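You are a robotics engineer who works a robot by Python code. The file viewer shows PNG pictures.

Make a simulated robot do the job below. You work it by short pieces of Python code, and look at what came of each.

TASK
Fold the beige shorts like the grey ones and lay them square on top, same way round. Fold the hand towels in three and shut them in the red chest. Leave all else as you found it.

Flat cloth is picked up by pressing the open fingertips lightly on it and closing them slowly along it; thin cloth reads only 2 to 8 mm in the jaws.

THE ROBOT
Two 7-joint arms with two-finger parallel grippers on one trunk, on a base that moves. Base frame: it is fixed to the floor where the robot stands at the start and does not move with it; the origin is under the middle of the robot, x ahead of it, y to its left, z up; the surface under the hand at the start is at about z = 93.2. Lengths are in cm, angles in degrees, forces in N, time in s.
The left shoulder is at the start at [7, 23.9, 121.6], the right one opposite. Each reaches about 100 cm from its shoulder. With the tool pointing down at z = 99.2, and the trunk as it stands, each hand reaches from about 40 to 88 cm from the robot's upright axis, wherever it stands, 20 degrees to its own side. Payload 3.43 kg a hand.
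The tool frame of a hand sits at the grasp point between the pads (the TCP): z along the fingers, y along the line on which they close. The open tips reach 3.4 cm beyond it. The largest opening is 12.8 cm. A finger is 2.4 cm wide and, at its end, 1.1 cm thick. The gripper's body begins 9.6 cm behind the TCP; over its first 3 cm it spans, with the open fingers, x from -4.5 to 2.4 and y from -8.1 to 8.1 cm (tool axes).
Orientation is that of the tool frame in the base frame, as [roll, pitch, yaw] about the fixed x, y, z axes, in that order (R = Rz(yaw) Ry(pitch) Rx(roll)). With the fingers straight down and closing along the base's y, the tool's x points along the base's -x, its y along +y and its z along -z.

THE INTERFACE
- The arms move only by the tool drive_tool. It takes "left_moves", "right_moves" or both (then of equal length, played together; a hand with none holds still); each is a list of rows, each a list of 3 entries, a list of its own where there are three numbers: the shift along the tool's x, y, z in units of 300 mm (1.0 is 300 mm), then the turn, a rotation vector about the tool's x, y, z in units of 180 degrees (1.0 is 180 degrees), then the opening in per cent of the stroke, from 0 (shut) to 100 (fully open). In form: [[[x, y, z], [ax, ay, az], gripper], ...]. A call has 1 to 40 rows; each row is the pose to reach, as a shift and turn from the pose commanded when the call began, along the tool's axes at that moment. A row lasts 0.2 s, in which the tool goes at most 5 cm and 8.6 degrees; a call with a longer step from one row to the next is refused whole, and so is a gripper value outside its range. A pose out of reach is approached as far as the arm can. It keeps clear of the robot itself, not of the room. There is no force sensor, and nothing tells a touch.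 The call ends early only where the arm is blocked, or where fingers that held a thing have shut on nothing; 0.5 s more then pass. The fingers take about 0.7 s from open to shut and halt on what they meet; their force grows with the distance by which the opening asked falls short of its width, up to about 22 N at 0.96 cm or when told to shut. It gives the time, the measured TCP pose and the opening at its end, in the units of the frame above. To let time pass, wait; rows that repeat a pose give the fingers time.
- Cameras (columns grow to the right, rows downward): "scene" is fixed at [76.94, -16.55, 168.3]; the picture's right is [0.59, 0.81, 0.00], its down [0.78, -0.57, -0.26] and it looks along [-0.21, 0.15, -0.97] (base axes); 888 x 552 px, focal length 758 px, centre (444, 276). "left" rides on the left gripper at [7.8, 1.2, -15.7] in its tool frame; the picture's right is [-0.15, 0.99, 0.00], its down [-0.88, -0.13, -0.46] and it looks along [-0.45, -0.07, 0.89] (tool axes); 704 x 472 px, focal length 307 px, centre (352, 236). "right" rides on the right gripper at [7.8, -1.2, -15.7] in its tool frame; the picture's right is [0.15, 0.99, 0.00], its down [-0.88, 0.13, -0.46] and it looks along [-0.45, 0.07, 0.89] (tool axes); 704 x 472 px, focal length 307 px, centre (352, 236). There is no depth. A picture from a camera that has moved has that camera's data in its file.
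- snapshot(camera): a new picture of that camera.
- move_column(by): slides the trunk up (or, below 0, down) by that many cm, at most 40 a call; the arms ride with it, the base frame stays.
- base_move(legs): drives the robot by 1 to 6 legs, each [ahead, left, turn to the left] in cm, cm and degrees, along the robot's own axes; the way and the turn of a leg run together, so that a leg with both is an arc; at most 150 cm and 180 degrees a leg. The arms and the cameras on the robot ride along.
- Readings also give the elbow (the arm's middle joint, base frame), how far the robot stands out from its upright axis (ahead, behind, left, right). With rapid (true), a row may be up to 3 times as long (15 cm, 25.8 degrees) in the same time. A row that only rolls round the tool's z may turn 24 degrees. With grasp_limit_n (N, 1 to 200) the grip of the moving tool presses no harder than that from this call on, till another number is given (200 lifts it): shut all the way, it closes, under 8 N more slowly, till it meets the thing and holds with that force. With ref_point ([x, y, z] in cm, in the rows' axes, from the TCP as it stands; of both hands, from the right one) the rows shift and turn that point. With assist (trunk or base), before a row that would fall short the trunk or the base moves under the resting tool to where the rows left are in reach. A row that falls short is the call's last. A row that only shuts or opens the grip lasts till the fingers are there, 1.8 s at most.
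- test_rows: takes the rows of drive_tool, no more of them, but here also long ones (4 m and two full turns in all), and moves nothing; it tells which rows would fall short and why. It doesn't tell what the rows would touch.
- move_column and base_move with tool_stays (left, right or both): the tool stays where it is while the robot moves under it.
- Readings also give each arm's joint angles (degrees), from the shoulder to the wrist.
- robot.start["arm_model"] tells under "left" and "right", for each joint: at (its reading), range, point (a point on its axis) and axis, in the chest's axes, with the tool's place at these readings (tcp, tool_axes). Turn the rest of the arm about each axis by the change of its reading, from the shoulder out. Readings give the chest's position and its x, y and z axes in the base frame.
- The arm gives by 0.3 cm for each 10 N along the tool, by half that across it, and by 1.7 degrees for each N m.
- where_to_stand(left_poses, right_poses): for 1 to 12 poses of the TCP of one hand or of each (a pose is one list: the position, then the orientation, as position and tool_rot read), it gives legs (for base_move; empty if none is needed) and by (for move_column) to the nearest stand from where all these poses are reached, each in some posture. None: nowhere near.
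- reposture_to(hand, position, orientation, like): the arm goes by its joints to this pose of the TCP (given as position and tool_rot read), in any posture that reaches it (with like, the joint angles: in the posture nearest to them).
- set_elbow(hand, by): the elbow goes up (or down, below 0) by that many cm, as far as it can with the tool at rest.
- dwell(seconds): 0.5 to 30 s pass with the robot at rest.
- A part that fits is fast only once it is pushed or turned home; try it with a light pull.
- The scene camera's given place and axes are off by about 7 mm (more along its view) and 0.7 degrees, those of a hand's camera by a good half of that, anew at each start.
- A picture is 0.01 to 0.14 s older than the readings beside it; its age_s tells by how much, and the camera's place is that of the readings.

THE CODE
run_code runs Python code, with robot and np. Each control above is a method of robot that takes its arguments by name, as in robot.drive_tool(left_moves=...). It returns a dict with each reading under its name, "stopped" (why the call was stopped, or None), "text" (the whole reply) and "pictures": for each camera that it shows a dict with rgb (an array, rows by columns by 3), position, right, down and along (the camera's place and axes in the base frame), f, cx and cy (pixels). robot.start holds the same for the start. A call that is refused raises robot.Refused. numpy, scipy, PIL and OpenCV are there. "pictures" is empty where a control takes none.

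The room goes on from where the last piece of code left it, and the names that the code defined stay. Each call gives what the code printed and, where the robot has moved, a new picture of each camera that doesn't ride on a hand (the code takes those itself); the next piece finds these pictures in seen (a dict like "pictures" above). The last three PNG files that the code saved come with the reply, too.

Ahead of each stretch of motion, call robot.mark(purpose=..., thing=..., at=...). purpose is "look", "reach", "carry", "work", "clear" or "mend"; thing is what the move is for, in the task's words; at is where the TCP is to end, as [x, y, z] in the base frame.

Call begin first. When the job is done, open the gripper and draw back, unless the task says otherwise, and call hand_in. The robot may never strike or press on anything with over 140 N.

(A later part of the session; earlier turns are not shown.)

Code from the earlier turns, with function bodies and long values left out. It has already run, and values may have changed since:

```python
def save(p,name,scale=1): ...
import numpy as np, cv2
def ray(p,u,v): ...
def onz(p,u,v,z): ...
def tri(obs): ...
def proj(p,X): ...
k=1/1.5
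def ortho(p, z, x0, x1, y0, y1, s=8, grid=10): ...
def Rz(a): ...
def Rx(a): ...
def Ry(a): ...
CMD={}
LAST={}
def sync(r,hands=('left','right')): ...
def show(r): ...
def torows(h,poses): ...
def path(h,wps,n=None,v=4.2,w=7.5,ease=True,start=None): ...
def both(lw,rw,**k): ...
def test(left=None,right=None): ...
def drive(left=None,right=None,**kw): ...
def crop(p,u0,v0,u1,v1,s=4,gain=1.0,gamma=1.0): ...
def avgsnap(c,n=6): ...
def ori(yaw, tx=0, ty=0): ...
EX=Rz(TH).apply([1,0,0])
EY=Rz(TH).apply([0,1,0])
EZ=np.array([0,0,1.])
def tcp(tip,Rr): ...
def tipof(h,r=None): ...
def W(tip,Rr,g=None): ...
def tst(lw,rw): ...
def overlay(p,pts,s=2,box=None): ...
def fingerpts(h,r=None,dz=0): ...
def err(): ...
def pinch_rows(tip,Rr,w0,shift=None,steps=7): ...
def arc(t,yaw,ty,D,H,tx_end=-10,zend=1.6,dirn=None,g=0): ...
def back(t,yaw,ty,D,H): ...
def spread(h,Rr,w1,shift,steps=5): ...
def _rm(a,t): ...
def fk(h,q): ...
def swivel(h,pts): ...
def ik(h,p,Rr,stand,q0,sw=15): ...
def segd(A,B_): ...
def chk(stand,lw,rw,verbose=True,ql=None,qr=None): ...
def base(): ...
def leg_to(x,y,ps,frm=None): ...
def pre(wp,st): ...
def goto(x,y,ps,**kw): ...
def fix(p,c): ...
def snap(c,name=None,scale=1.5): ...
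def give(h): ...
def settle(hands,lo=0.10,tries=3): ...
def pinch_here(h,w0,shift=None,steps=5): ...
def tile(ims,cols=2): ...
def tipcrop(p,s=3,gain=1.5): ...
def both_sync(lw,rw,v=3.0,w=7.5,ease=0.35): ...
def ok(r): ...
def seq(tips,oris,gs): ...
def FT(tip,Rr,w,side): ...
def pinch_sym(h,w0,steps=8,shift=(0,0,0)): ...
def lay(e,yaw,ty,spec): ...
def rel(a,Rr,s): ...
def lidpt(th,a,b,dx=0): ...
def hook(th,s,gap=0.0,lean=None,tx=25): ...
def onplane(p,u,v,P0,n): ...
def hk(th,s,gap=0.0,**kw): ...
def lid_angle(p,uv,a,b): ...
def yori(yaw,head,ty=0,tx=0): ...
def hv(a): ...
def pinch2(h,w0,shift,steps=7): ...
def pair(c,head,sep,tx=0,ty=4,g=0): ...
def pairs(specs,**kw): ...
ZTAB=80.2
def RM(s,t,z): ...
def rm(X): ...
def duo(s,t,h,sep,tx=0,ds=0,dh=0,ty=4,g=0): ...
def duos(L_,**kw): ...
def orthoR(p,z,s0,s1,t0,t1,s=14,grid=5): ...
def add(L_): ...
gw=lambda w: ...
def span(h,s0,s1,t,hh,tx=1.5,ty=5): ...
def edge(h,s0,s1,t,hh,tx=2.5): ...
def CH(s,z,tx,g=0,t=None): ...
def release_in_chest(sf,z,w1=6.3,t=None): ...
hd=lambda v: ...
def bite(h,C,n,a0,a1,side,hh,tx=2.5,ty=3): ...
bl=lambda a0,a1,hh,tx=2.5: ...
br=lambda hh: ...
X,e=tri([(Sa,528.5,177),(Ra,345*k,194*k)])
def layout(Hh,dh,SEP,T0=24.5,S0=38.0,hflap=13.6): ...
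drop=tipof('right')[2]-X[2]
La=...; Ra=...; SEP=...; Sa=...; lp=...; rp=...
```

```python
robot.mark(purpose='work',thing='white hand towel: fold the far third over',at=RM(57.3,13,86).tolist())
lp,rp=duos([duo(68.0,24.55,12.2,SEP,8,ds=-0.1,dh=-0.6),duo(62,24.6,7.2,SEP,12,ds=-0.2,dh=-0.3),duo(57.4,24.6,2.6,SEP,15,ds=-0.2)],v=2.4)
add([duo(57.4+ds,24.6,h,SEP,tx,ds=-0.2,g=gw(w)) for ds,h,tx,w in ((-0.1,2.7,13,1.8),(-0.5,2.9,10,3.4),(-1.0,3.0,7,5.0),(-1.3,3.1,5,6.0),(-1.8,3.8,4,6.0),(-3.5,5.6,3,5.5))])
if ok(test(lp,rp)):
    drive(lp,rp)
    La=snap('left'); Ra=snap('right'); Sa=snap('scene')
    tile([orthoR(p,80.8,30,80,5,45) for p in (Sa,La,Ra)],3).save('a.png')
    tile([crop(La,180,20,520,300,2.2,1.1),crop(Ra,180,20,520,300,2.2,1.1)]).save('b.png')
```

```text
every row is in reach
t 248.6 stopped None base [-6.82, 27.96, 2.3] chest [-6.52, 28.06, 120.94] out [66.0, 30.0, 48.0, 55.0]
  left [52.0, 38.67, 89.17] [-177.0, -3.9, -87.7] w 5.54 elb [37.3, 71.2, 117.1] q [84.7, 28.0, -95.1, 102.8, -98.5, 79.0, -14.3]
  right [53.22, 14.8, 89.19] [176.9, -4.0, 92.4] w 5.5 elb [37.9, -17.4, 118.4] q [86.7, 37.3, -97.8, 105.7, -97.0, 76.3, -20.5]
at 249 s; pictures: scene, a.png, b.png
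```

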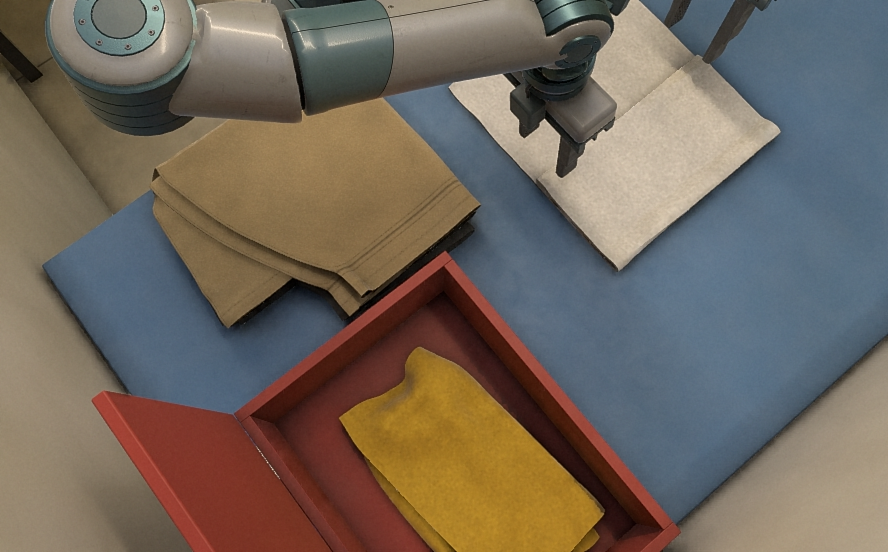

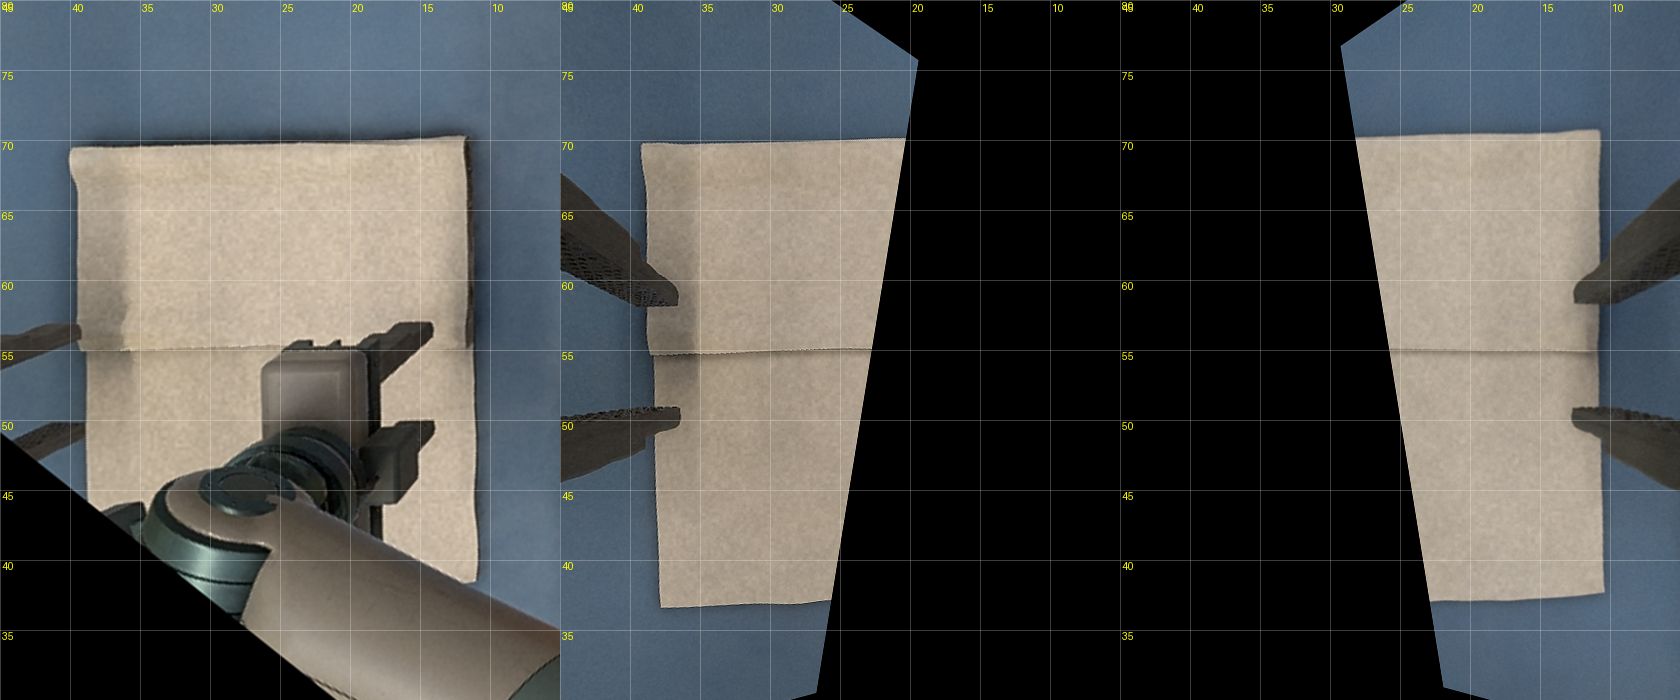

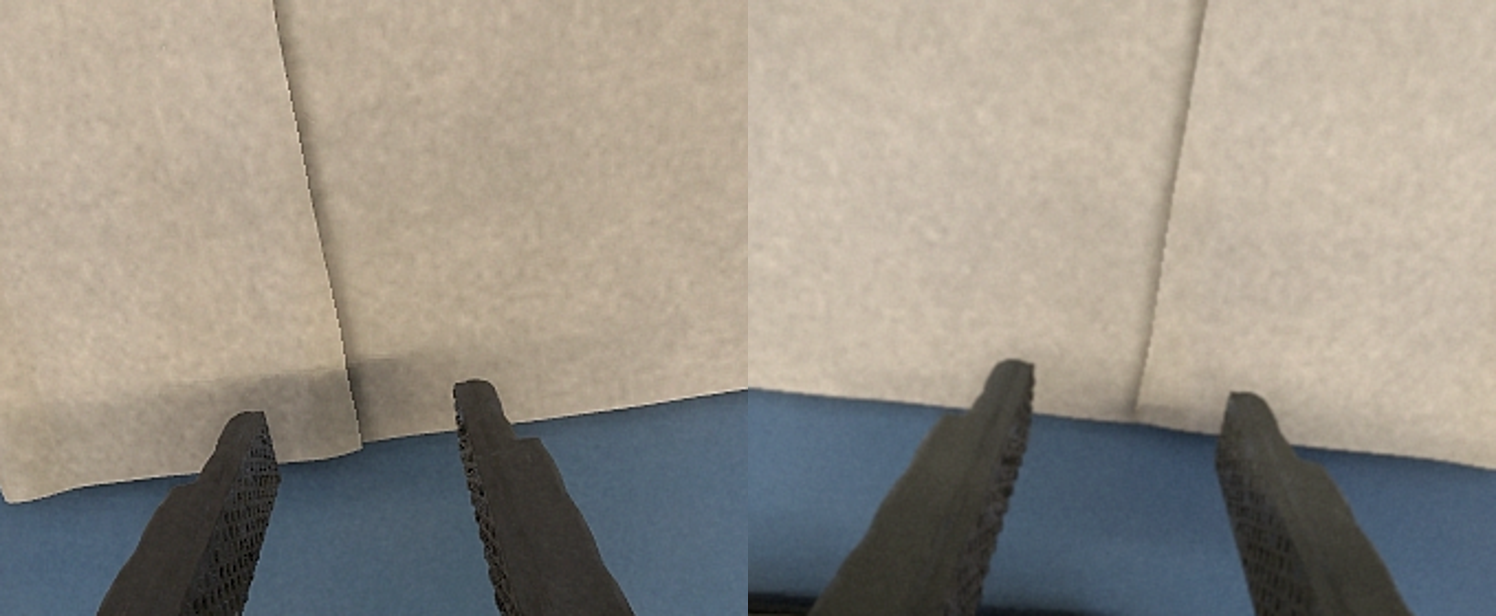

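```python
def near_bite(sl,tl,sr,tr,name):
    robot.mark(purpose='reach',thing=name+', near corners',at=RM(sr+1.5,tr,83.6).tolist())
    lp,rp=both_sync([span('left',sl+3,sl+8,tl,5),edge('left',sl-0.45,sl+3.2,tl,2.2),edge('left',sl-0.45,sl+3.2,tl,-0.08)],
                    [span('right',sr+3,sr+8,tr,5),edge('right',sr-0.45,sr+3.2,tr,2.2),edge('right',sr-0.45,sr+3.2,tr,-0.08)],v=2.8)
    if not ok(test(lp,rp)): return
    drive(lp,rp); err()
    La=snap('left'); Ra=snap('right')
    robot.mark(purpose='work',thing=name+': fold the near third over',at=RM(66.5,tr,85.5).tolist())
    drive(pinch2('left',3.65,EX*1.4,steps=6),pinch2('right',3.65,EX*1.4,steps=6))
    Lb=snap('left'); Rb=snap('right')
    tile([tipcrop(p,gain=1.1) for p in (La,Ra,Lb,Rb)]).save('a.png')
tl,tr=35.7,12.5
near_bite(36.65,tl,37.8,tr,'white hand towel')
```

```text
every row is in reach
t 250.8 stopped None base [-6.82, 27.96, 2.3] chest [-6.68, 28.04, 120.95] out [53.0, 30.0, 50.0, 58.0]
  left [36.38, 37.34, 83.7] [-177.0, -4.1, -87.6] w 3.67 elb [35.9, 72.4, 112.5] q [78.4, 29.8, -101.2, 127.4, -112.4, 79.4, 10.4]
  right [38.53, 13.79, 83.67] [177.0, -4.2, 92.3] w 3.63 elb [35.0, -21.0, 114.4] q [79.9, 43.0, -103.0, 129.8, -112.0, 75.6, 0.3]
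left meas-cmd [ 0.04 -0.15  0.19] tip [36.57 37.1  80.31]
right meas-cmd [ 0.05 -0.1   0.16] tip [38.7  14.05 80.28]
t 257.1 stopped None base [-6.82, 27.96, 2.3] chest [-6.72, 28.04, 120.94] out [53.0, 30.0, 50.0, 58.0]
  left [37.7, 37.38, 83.76] [-177.3, -4.0, -87.6] w 0.78 elb [36.0, 72.4, 112.8] q [78.7, 29.8, -100.8, 125.0, -110.9, 78.8, 7.9]
  right [39.85, 13.92, 83.73] [177.2, -4.1, 92.4] w 0.74 elb [35.3, -20.6, 114.9] q [80.9, 42.4, -103.4, 127.3, -110.3, 74.7, -1.7]
at 257 s; pictures: scene, a.png
```

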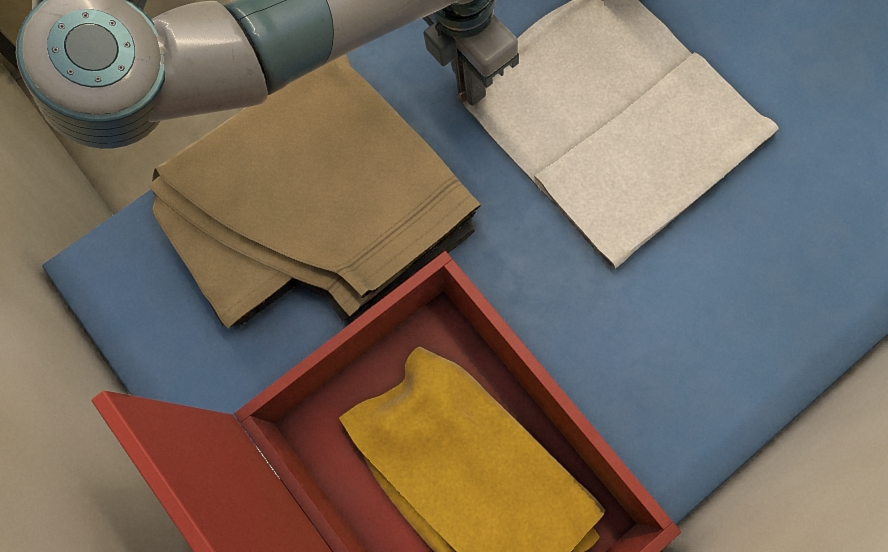

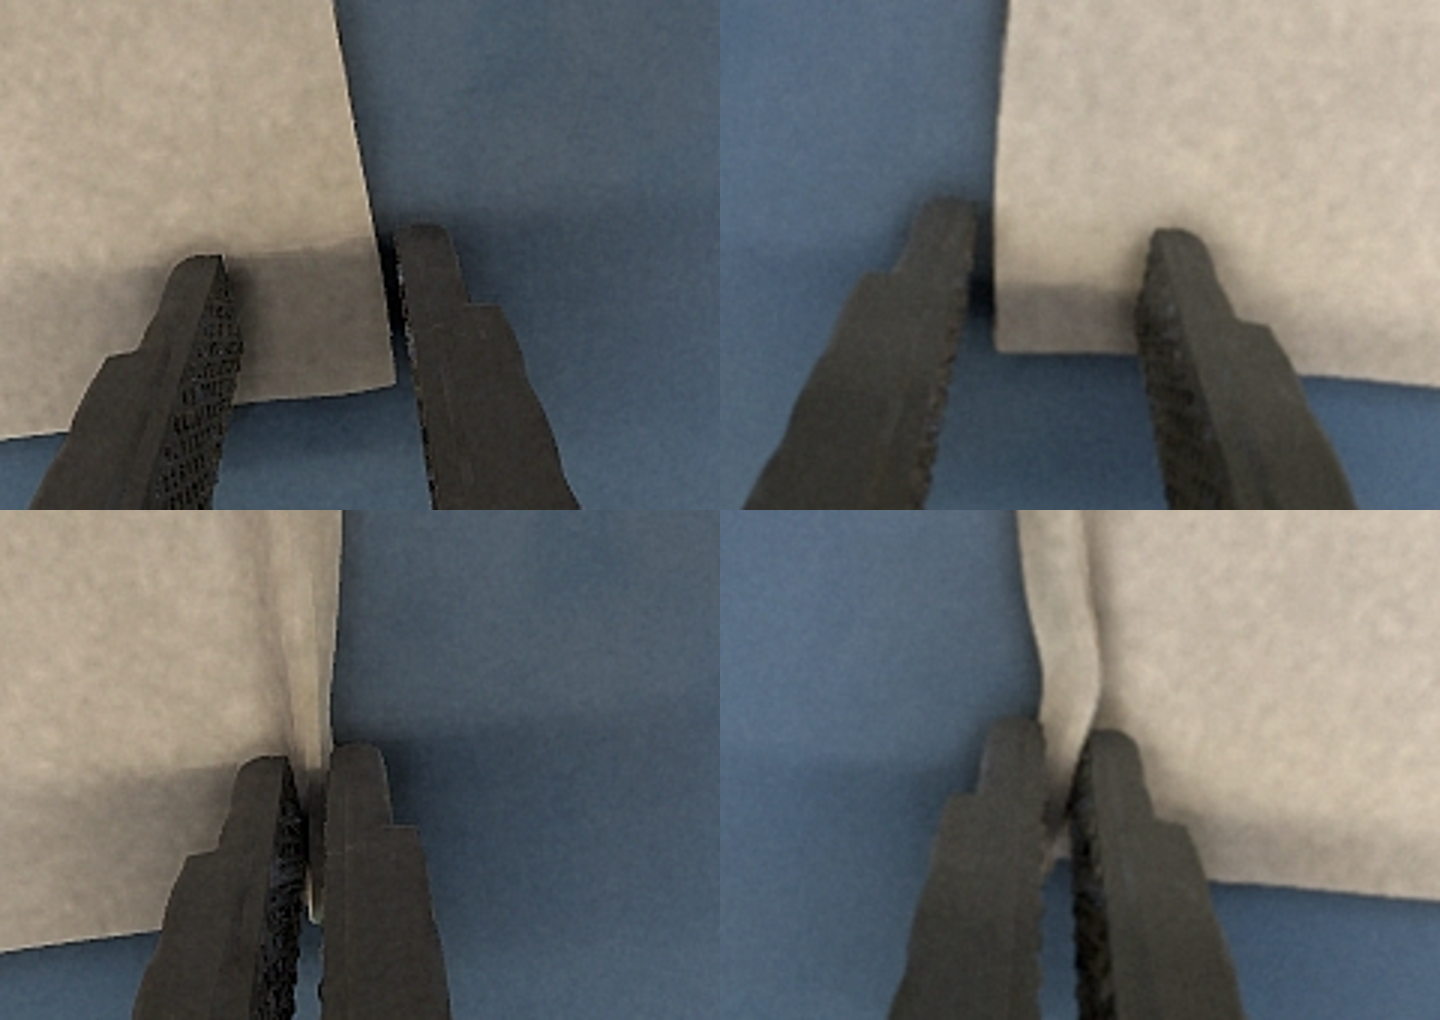

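```python
def fold2(s0,ds0,TC,SP,s1,ds1,dT):
    m=(s0+s1)/2
    lp,rp=duos([duo(s0+0.8,TC,2.4,SP,2,ds=ds0),duo(s0+4.8,TC+0.1*dT,7.8,SP,-2,ds=ds0),duo(m,TC+0.5*dT,(s1-s0)/2-0.9,SP,-8,ds=(ds0+ds1)/2),duo(s1-4.5,TC+0.85*dT,8.0,SP,-15,ds=ds1),duo(s1,TC+dT,2.3,SP,-18,ds=ds1)],v=2.6)
    for d,h,tx,w in ((0.1,2.4,-16,1.8),(0.3,2.5,-12,3.4),(0.5,2.5,-7,5.0),(0.6,2.5,-3,6.0)):
        a_,b_=duo(s1+d,TC+dT,h,SP,tx,ds=ds1,g=gw(w)); lp.append(a_); rp.append(b_)
    return lp,rp
lp,rp=fold2(40.55,-1.1,(tl+tr)/2,tl-tr,66.4,-0.6,0.7)
if ok(test(lp,rp)):
    drive(lp,rp)
    Lb=snap('left'); Rb=snap('right')
    tile([crop(p,180,40,560,300,2,1.1) for p in (Lb,Rb)]).save('a.png')
```

```text
every row is in reach
t 262.0 stopped None base [-6.82, 27.96, 2.3] chest [-6.42, 28.07, 120.85] out [80.0, 30.0, 40.0, 46.0]
  left [65.12, 39.29, 86.12] [177.0, -3.9, -87.7] w 6.04 elb [40.3, 62.5, 115.6] q [83.2, 15.6, -95.2, 63.5, -88.1, 79.7, -42.6]
  right [66.69, 15.67, 86.11] [-176.9, -4.0, 92.4] w 6.01 elb [42.1, -7.3, 116.6] q [84.6, 22.7, -97.9, 65.6, -85.5, 78.1, -47.7]
at 262 s; pictures: scene, a.png
```

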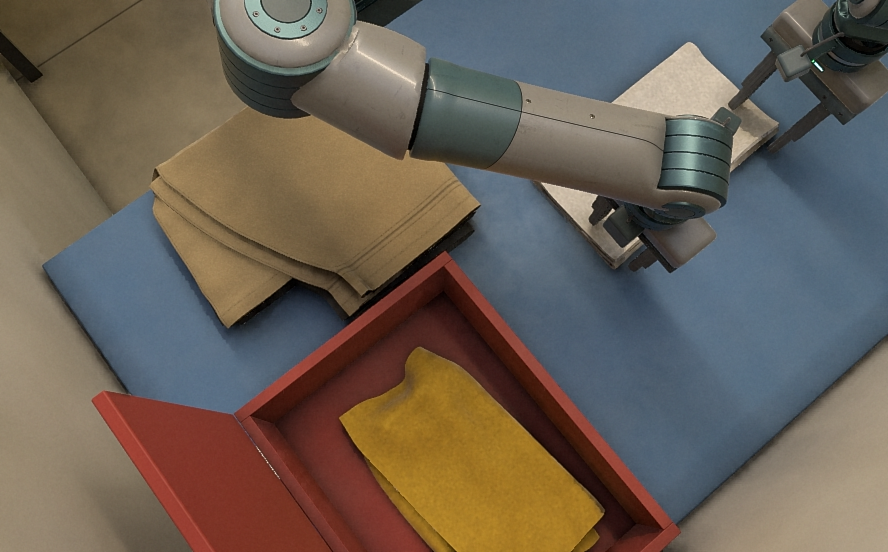

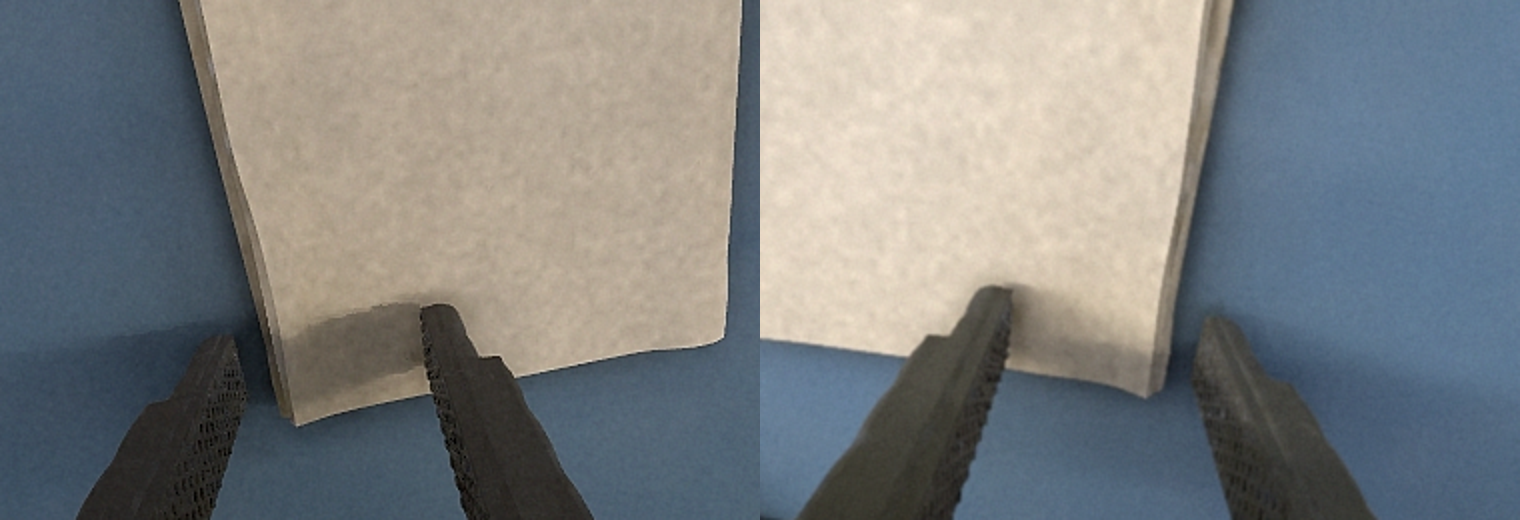

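```python
def to_end(name,sc=61.7):
    robot.mark(purpose='reach',thing='folded '+name+', its end',at=RM(sc,14.4,84.2).tolist())
    lw=[W(RM(65.5,37,ZTAB+8),ori(90,0,-4),50),W(RM(54,46,ZTAB+22),ori(80,0,0),50)]
    rw=[W(RM(66.3,13,ZTAB+7),ori(-75,0,3),gw(5.6)),W(RM(sc,14.3,ZTAB+5),ori(0),gw(5.0))]
    lp,rp=both_sync(lw,rw,v=4)
    if ok(test(lp,rp)):
        drive(lp,rp)
        La=snap('left'); Ra=snap('right'); Sa=snap('scene')
        tile([orthoR(p,81.3,45,80,5,45) for p in (Sa,La,Ra)],3).save('a.png')
to_end('white hand towel')
```

```text
every row is in reach
t 265.5 stopped None base [-6.82, 27.96, 2.3] chest [-6.5, 28.14, 121.85] out [73.0, 30.0, 54.0, 48.0]
  left [52.09, 48.2, 105.61] [-179.7, -0.2, -97.5] w 6.32 elb [33.7, 76.9, 127.3] q [98.6, 36.9, -90.4, 103.0, -82.6, 92.7, -33.7]
  right [61.16, 16.89, 88.63] [179.9, 0.0, -177.8] w 5.11 elb [41.2, -10.2, 118.9] q [86.4, 26.7, -98.7, 83.7, -92.3, 79.2, -122.2]
at 266 s; pictures: scene, a.png
```

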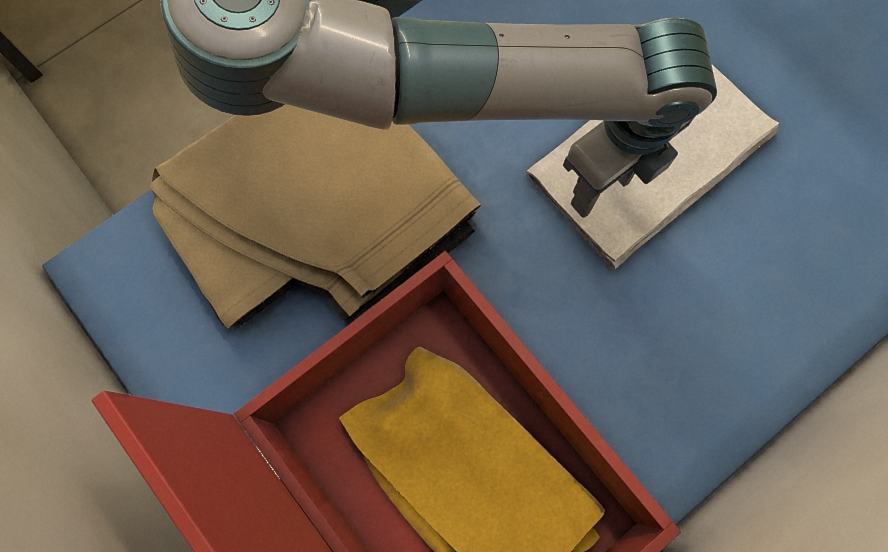

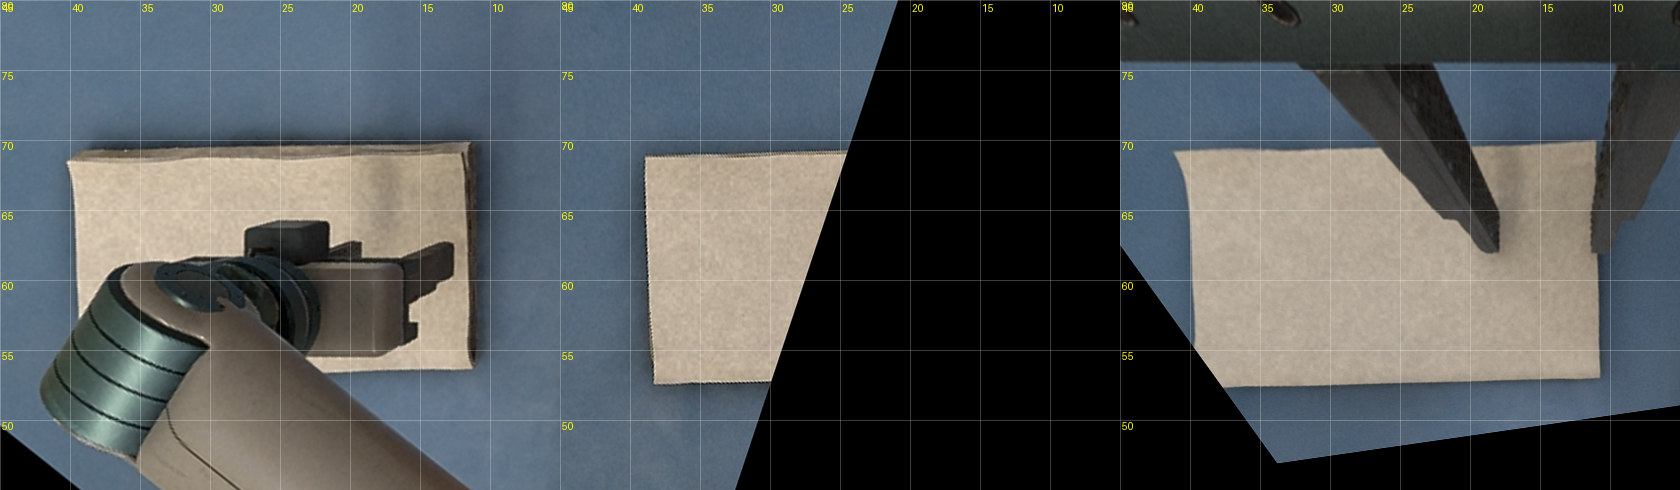

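```python
def pinch_end(name,sc,te,w=5.3):
    g=RM(sc,te+1.05+w/2,80.6); o0=ori(0)
    drive(right=path('right',[W(g+EZ*1.8,o0,gw(w)),W(g,o0,gw(w))],v=1.8)); settle(['right'],lo=0.2)
    robot.mark(purpose='work',thing='folded '+name+': pinch its end',at=CMD['right'][0].tolist())
    drive(right=pinch2('right',w,EY*1.9,steps=7))
    snap('right','right.png')
pinch_end('white hand towel',61.45,10.95)
```

```text
t 266.9 stopped None base [-6.83, 27.96, 2.3] chest [-6.58, 28.13, 121.86] out [73.0, 30.0, 54.0, 48.0]
  left [52.07, 48.2, 105.57] [-179.8, -0.2, -97.5] w 6.32 elb [33.7, 76.9, 127.2] q [98.5, 36.8, -90.4, 102.8, -82.6, 92.7, -33.9]
  right [60.91, 17.22, 84.37] [180.0, 0.1, -177.8] w 5.3 elb [41.2, -9.5, 116.4] q [82.9, 25.6, -99.7, 81.9, -94.9, 76.3, -122.3]
give {'right': np.float64(0.37)}
t 268.9 stopped None base [-6.82, 27.96, 2.3] chest [-6.59, 28.11, 121.86] out [73.0, 30.0, 54.0, 46.0]
  left [52.06, 48.18, 105.59] [-179.8, -0.2, -97.5] w 6.32 elb [33.7, 76.9, 127.2] q [98.5, 36.8, -90.4, 102.8, -82.5, 92.7, -33.9]
  right [60.91, 18.91, 84.4] [-179.9, 0.2, -177.8] w 1.44 elb [41.7, -8.1, 116.3] q [82.8, 23.7, -99.6, 81.0, -95.1, 76.6, -121.2]
at 269 s; pictures: scene, right.png
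```

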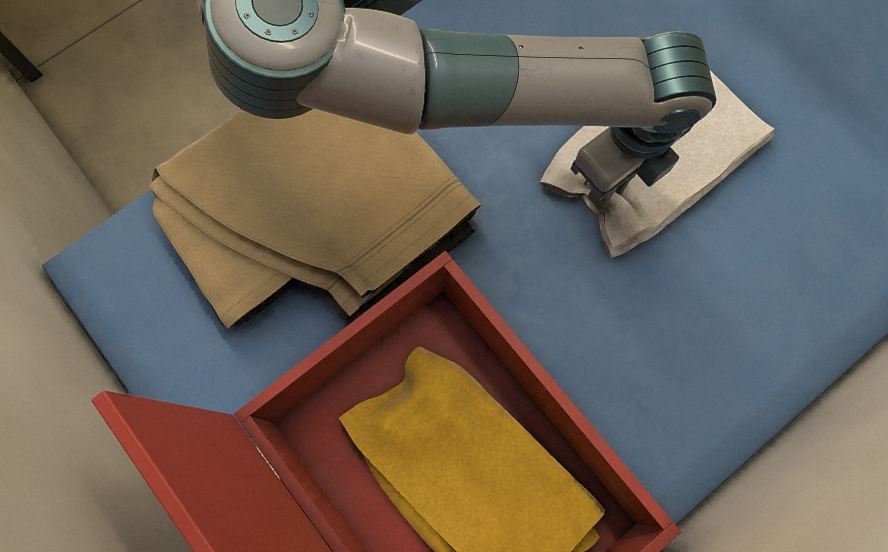

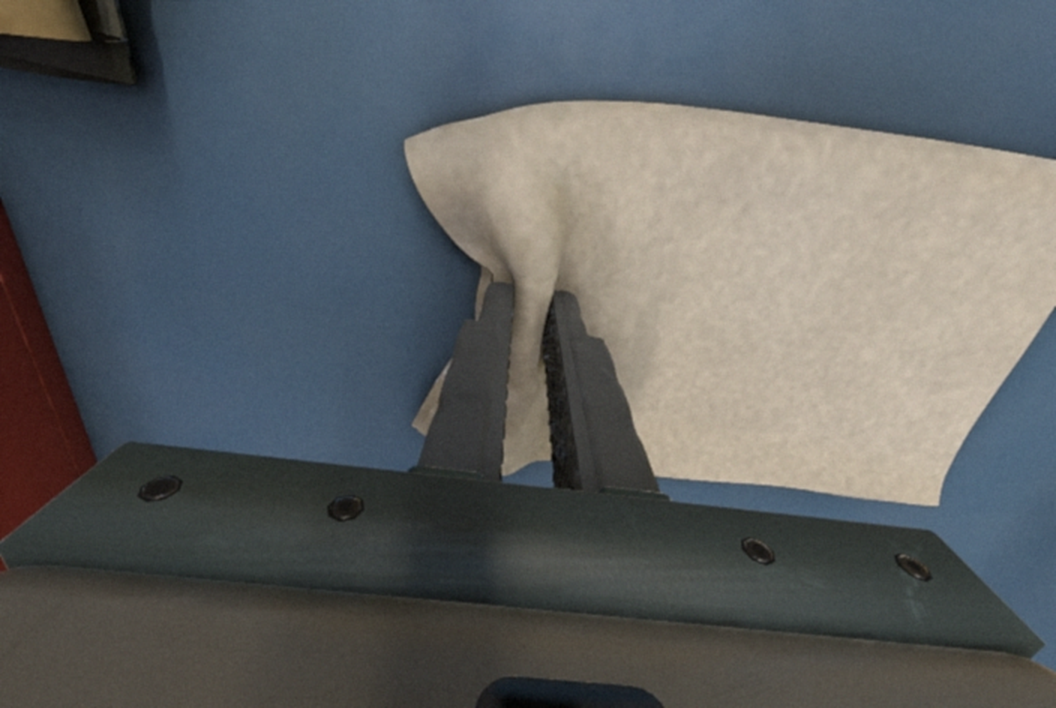

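```python
S=snap('scene','scene.png'); Rr_=snap('right','right.png'); L_=snap('left','left.png')
show(LAST)
```

```text
t 268.9 stopped None base [-6.82, 27.96, 2.3] chest [-6.59, 28.11, 121.86] out [73.0, 30.0, 54.0, 46.0]
  left [52.06, 48.18, 105.59] [-179.8, -0.2, -97.5] w 6.32 elb [33.7, 76.9, 127.2] q [98.5, 36.8, -90.4, 102.8, -82.5, 92.7, -33.9]
  right [60.91, 18.91, 84.4] [-179.9, 0.2, -177.8] w 1.44 elb [41.7, -8.1, 116.3] q [82.8, 23.7, -99.6, 81.0, -95.1, 76.6, -121.2]
at 269 s; pictures: scene.png, right.png, left.png
```

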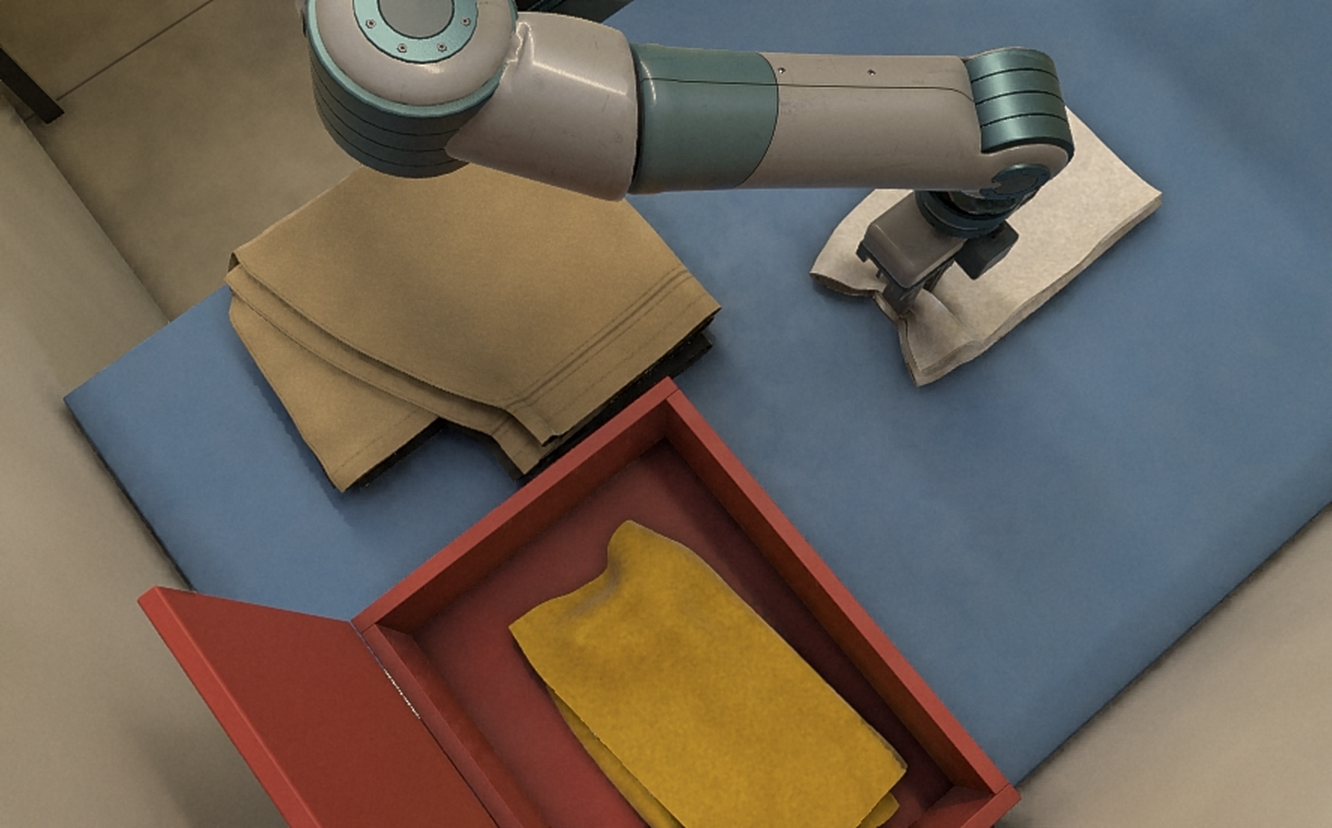

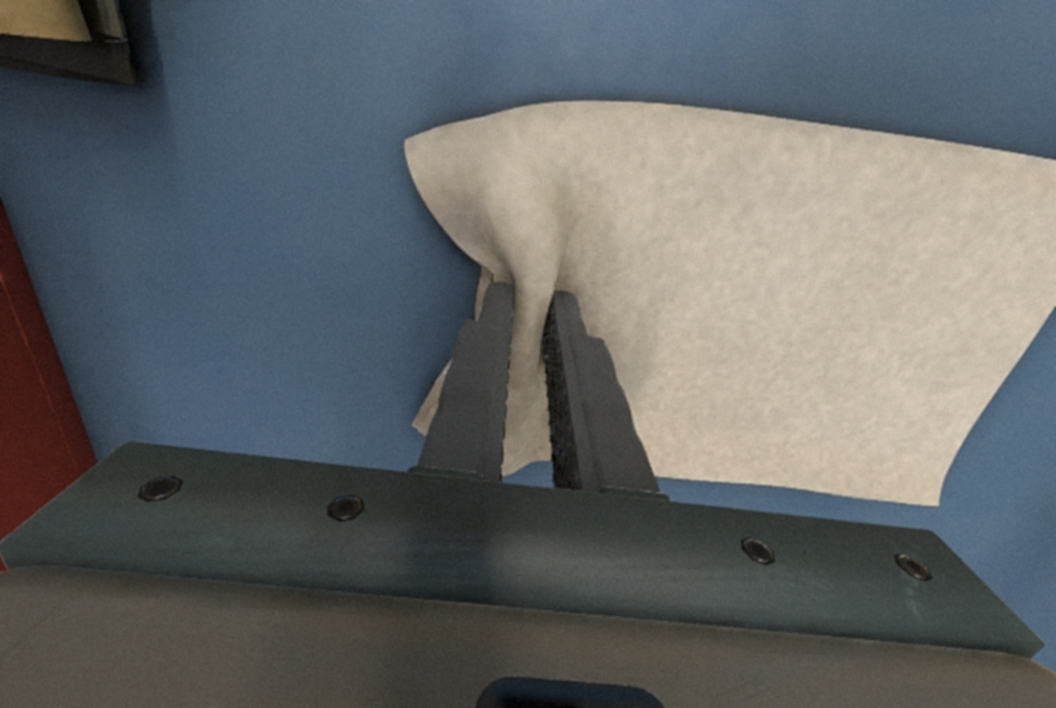

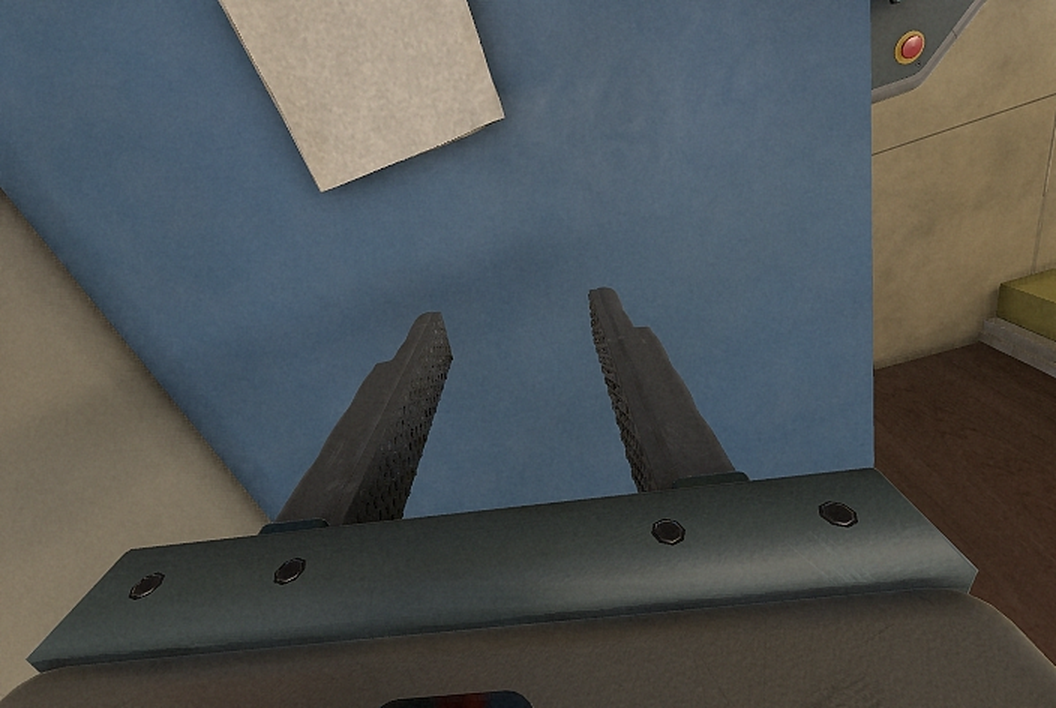

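```python
robot.mark(purpose='carry',thing='folded white hand towel, into the red chest',at=CH(68.2,84.4,-2)[0].tolist())
rp=path('right',[W(RM(62,17.5,85),ori(0),0),W(RM(62,21,94),ori(0),0),W(RM(63,21,105),ori(-20,4),0),W(RM(68,15,116),ori(-80,20),0)],v=3.2)
if ok(test(right=rp)):
    drive(right=rp)
    snap('scene','scene.png'); snap('left','left.png')
chk((-1,25,-8,121.2),None,[W(RM(79,-14,116.5),ori(-90,30),0),CH(85,114.5,35),CH(89,104.9,35),CH(78,94.3,18),CH(68.2,84.4,-2),CH(65.3,82.6,0),CH(67.5,97,4)])
```

```text
every row is in reach
t 273.4 stopped None base [-6.82, 27.96, 2.3] chest [-6.48, 28.11, 121.92] out [76.0, 30.0, 54.0, 48.0]
  left [52.1, 48.19, 105.57] [-179.9, -0.2, -97.5] w 6.32 elb [33.7, 76.9, 127.3] q [98.5, 36.9, -90.4, 103.0, -82.6, 92.7, -33.8]
  right [66.27, 17.75, 119.16] [160.3, 3.6, 102.1] w 1.29 elb [38.9, -10.2, 135.7] q [110.4, 26.7, -92.2, 84.6, -89.7, 87.9, -42.2]
R e0.0 q[ 113   31 -106   67  -83   68  -64] elb[ 35. -24. 136.] 
R e0.0 q[ 109   27 -108   53  -80   60  -75] elb[ 37. -22. 133.] 
R e0.0 q[  99   22 -107   41  -80   54  -81] elb[ 41. -18. 127.] 
R e0.0 q[  96   30 -108   59  -83   64  -72] elb[ 38. -23. 125.] 
R e0.0 q[  89   30 -107   58  -81   77  -73] elb[ 38. -23. 120.] 
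R e0.0 q[  88   35 -107   69  -85   73  -67] elb[ 36. -27. 119.] 
R e0.0 q[ 101   36 -108   71  -79   79  -67] elb[ 35. -27. 128.]
at 274 s; pictures: scene, scene.png, left.png
```

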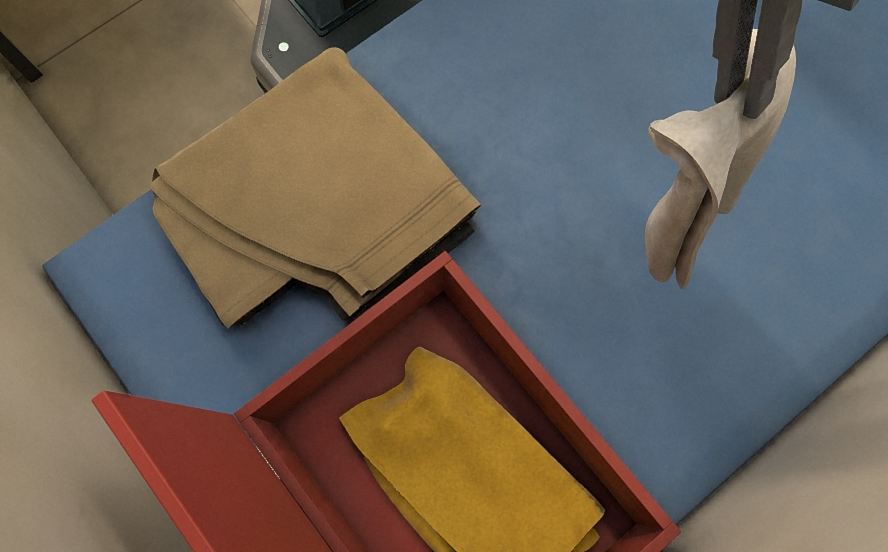

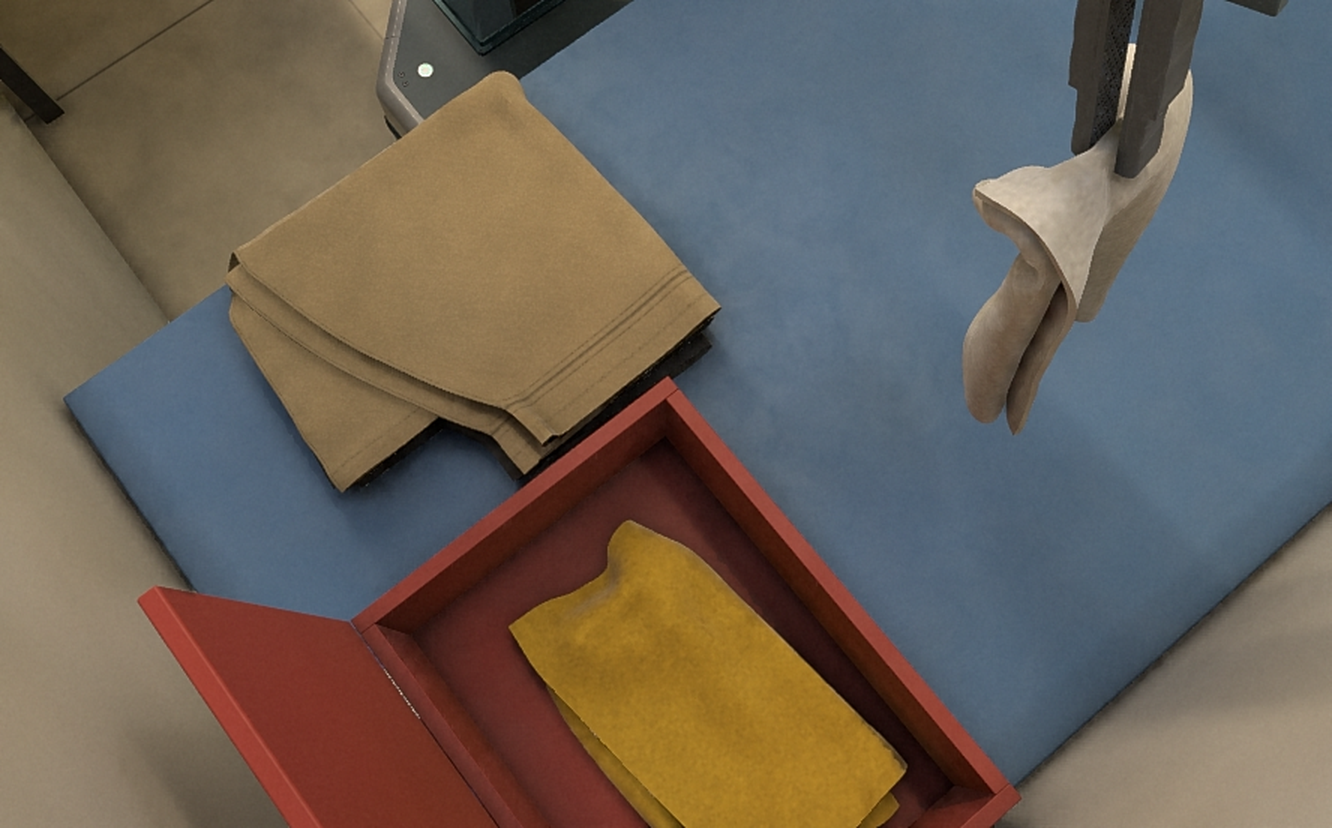

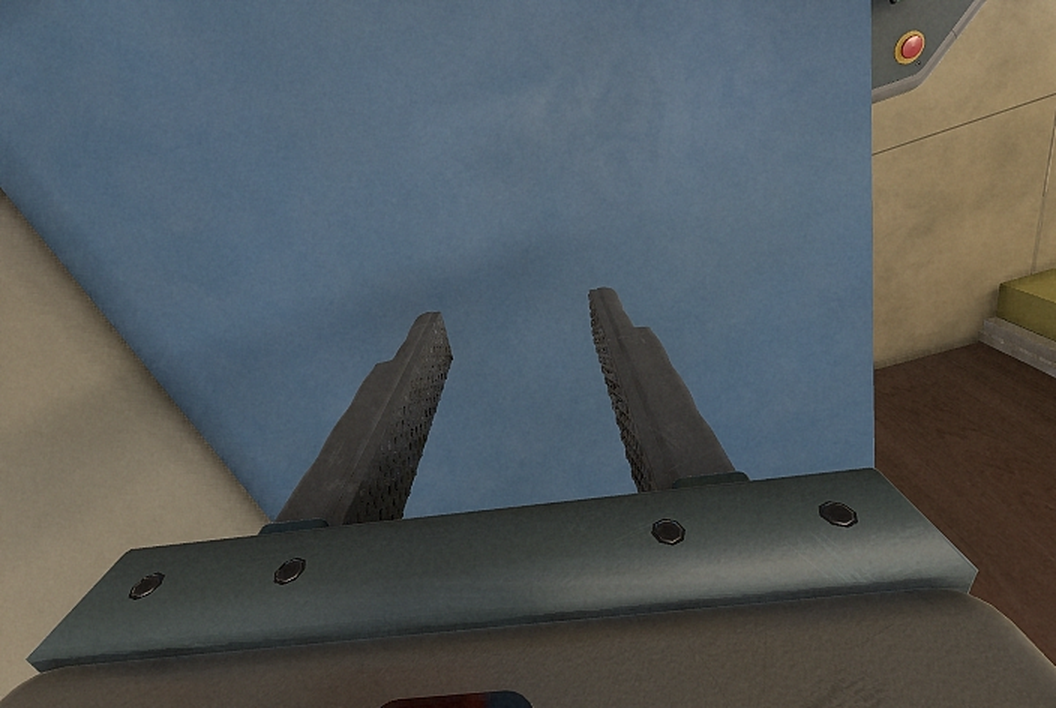

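```python
goto(-1,25,-8)
TCH=-17.6
rp=path('right',[W(RM(79,-14,117.5),ori(-90,30),0),CH(85,114,35),CH(88.6,108,35),CH(88.8,105.5,35)],v=2.6)
if ok(test(right=rp)):
    drive(right=rp)
    snap('scene','scene.png'); snap('right','right.png')
```

```text
t 277.6 stopped None base [-1.61, 25.39, -7.7] chest [-0.76, 25.09, 121.91] out [76.0, 30.0, 54.0, 48.0]
  left [60.46, 34.58, 105.57] [-180.0, -0.1, -107.6] w 6.32 elb [47.4, 66.0, 127.3] q [98.5, 36.8, -90.5, 102.8, -82.5, 92.8, -33.8]
  right [69.04, 2.15, 119.23] [160.2, 3.5, 91.8] w 1.29 elb [37.2, -20.7, 135.7] q [110.5, 26.7, -92.2, 84.7, -89.8, 87.9, -42.0]
every row is in reach
t 281.7 stopped None base [-1.61, 25.39, -7.7] chest [-0.73, 25.04, 121.92] out [97.0, 30.0, 54.0, 46.0]
  left [60.42, 34.53, 105.59] [-180.0, -0.1, -107.6] w 6.32 elb [47.3, 66.0, 127.3] q [98.6, 36.8, -90.4, 102.9, -82.5, 92.8, -33.7]
  right [87.41, -13.98, 108.32] [144.9, 0.0, 92.4] w 1.25 elb [40.0, -20.1, 125.1] q [94.5, 25.4, -88.9, 48.2, -97.6, 60.5, -75.3]
at 282 s; pictures: scene, scene.png, right.png
```

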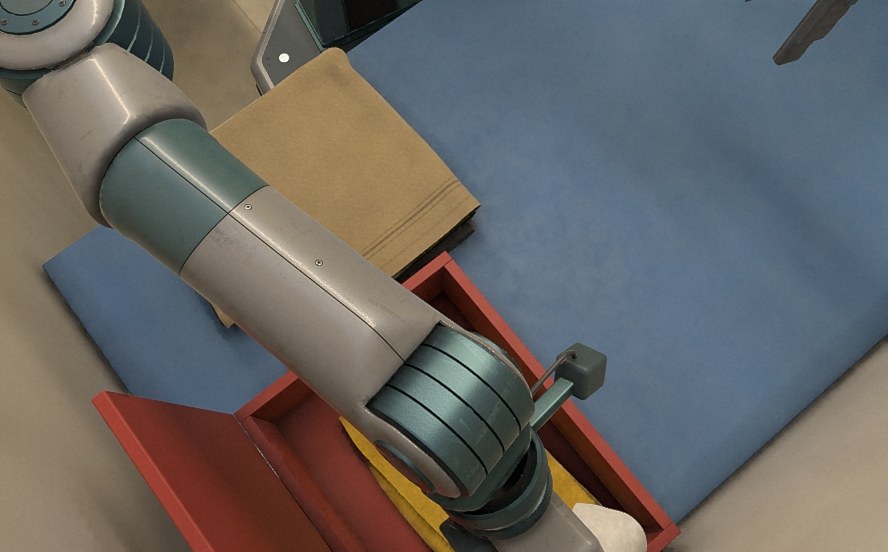

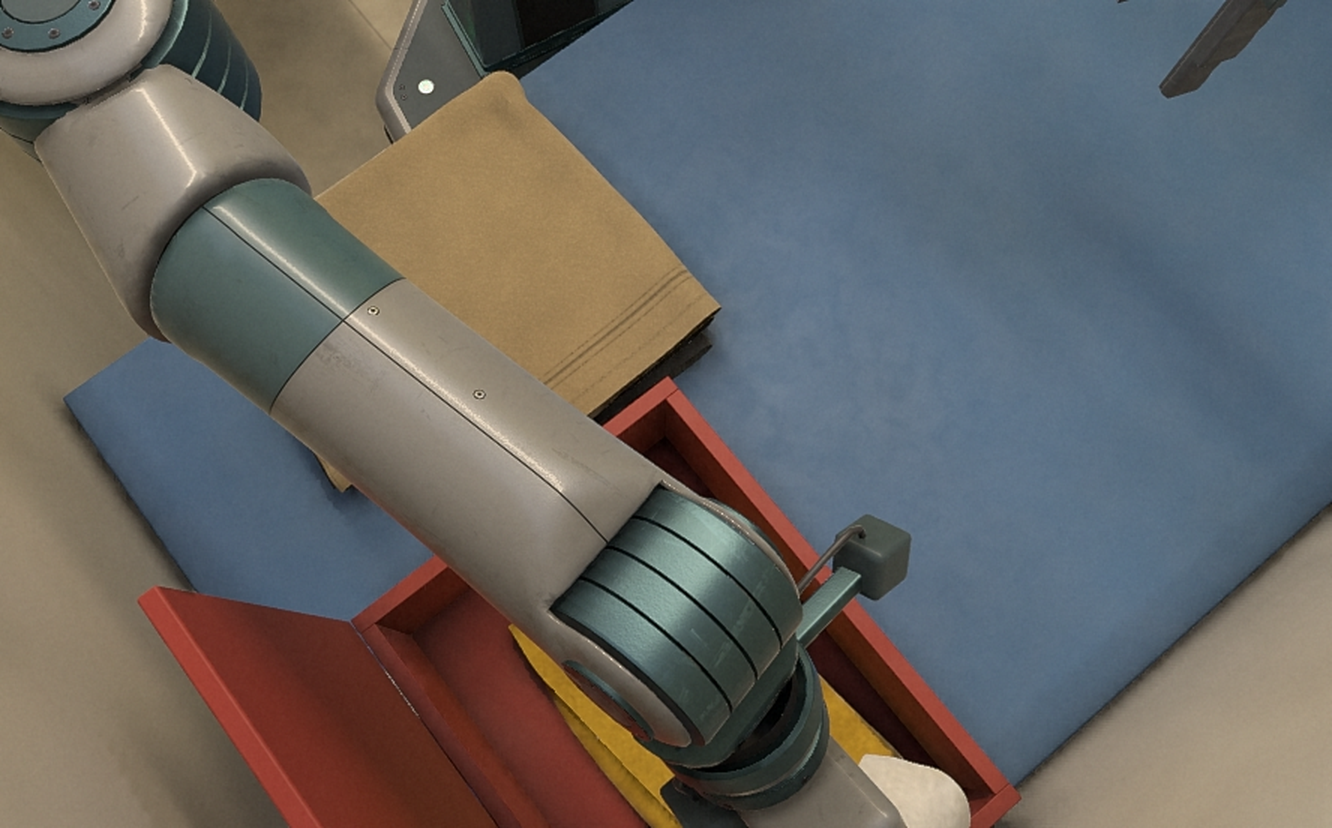

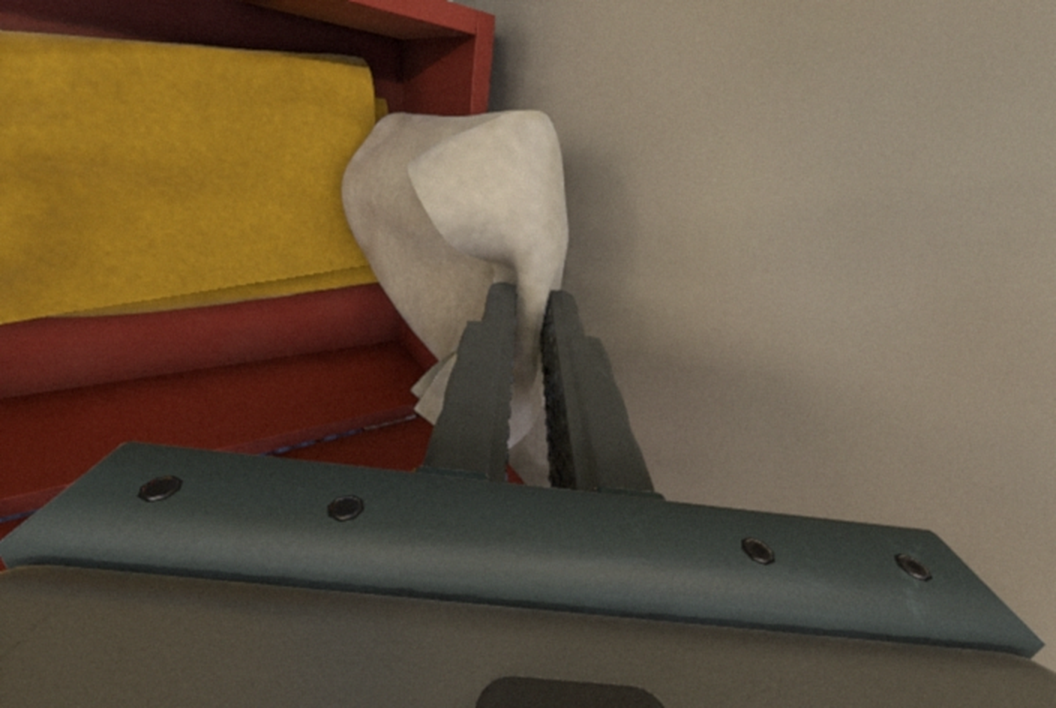

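```python
P=snap('right')
for uv in [(343,190),(385,115),(400,320),(437,358),(375,90),(367,62),(388,100),(380,283)]:
    print(uv,[np.round(rm(onz(P,uv[0]*k,uv[1]*k,z)),1) for z in (82.2,84)])
crop(P,180,40,420,340,4,1.4).save('a.png')
```

```text
(343, 190) [array([ 87.3, -17. ,  82.2]), array([ 86.8, -16.7,  84. ])]
(385, 115) [array([ 90.5, -11.4,  82.2]), array([ 89.9, -11.3,  84. ])]
(400, 320) [array([ 92.1, -28.6,  82.2]), array([ 91.4, -27.7,  84. ])]
(437, 358) [array([ 96.2, -33.5,  82.2]), array([ 95.3, -32.4,  84. ])]
(375, 90) [array([89.8, -9.9, 82.2]), array([89.2, -9.9, 84. ])]
(367, 62) [array([89.2, -8.2, 82.2]), array([88.6, -8.3, 84. ])]
(388, 100) [array([ 90.8, -10.4,  82.2]), array([ 90.1, -10.4,  84. ])]
(380, 283) [array([ 90.2, -24.8,  82.2]), array([ 89.5, -24.1,  84. ])]
at 282 s; pictures: a.png
```

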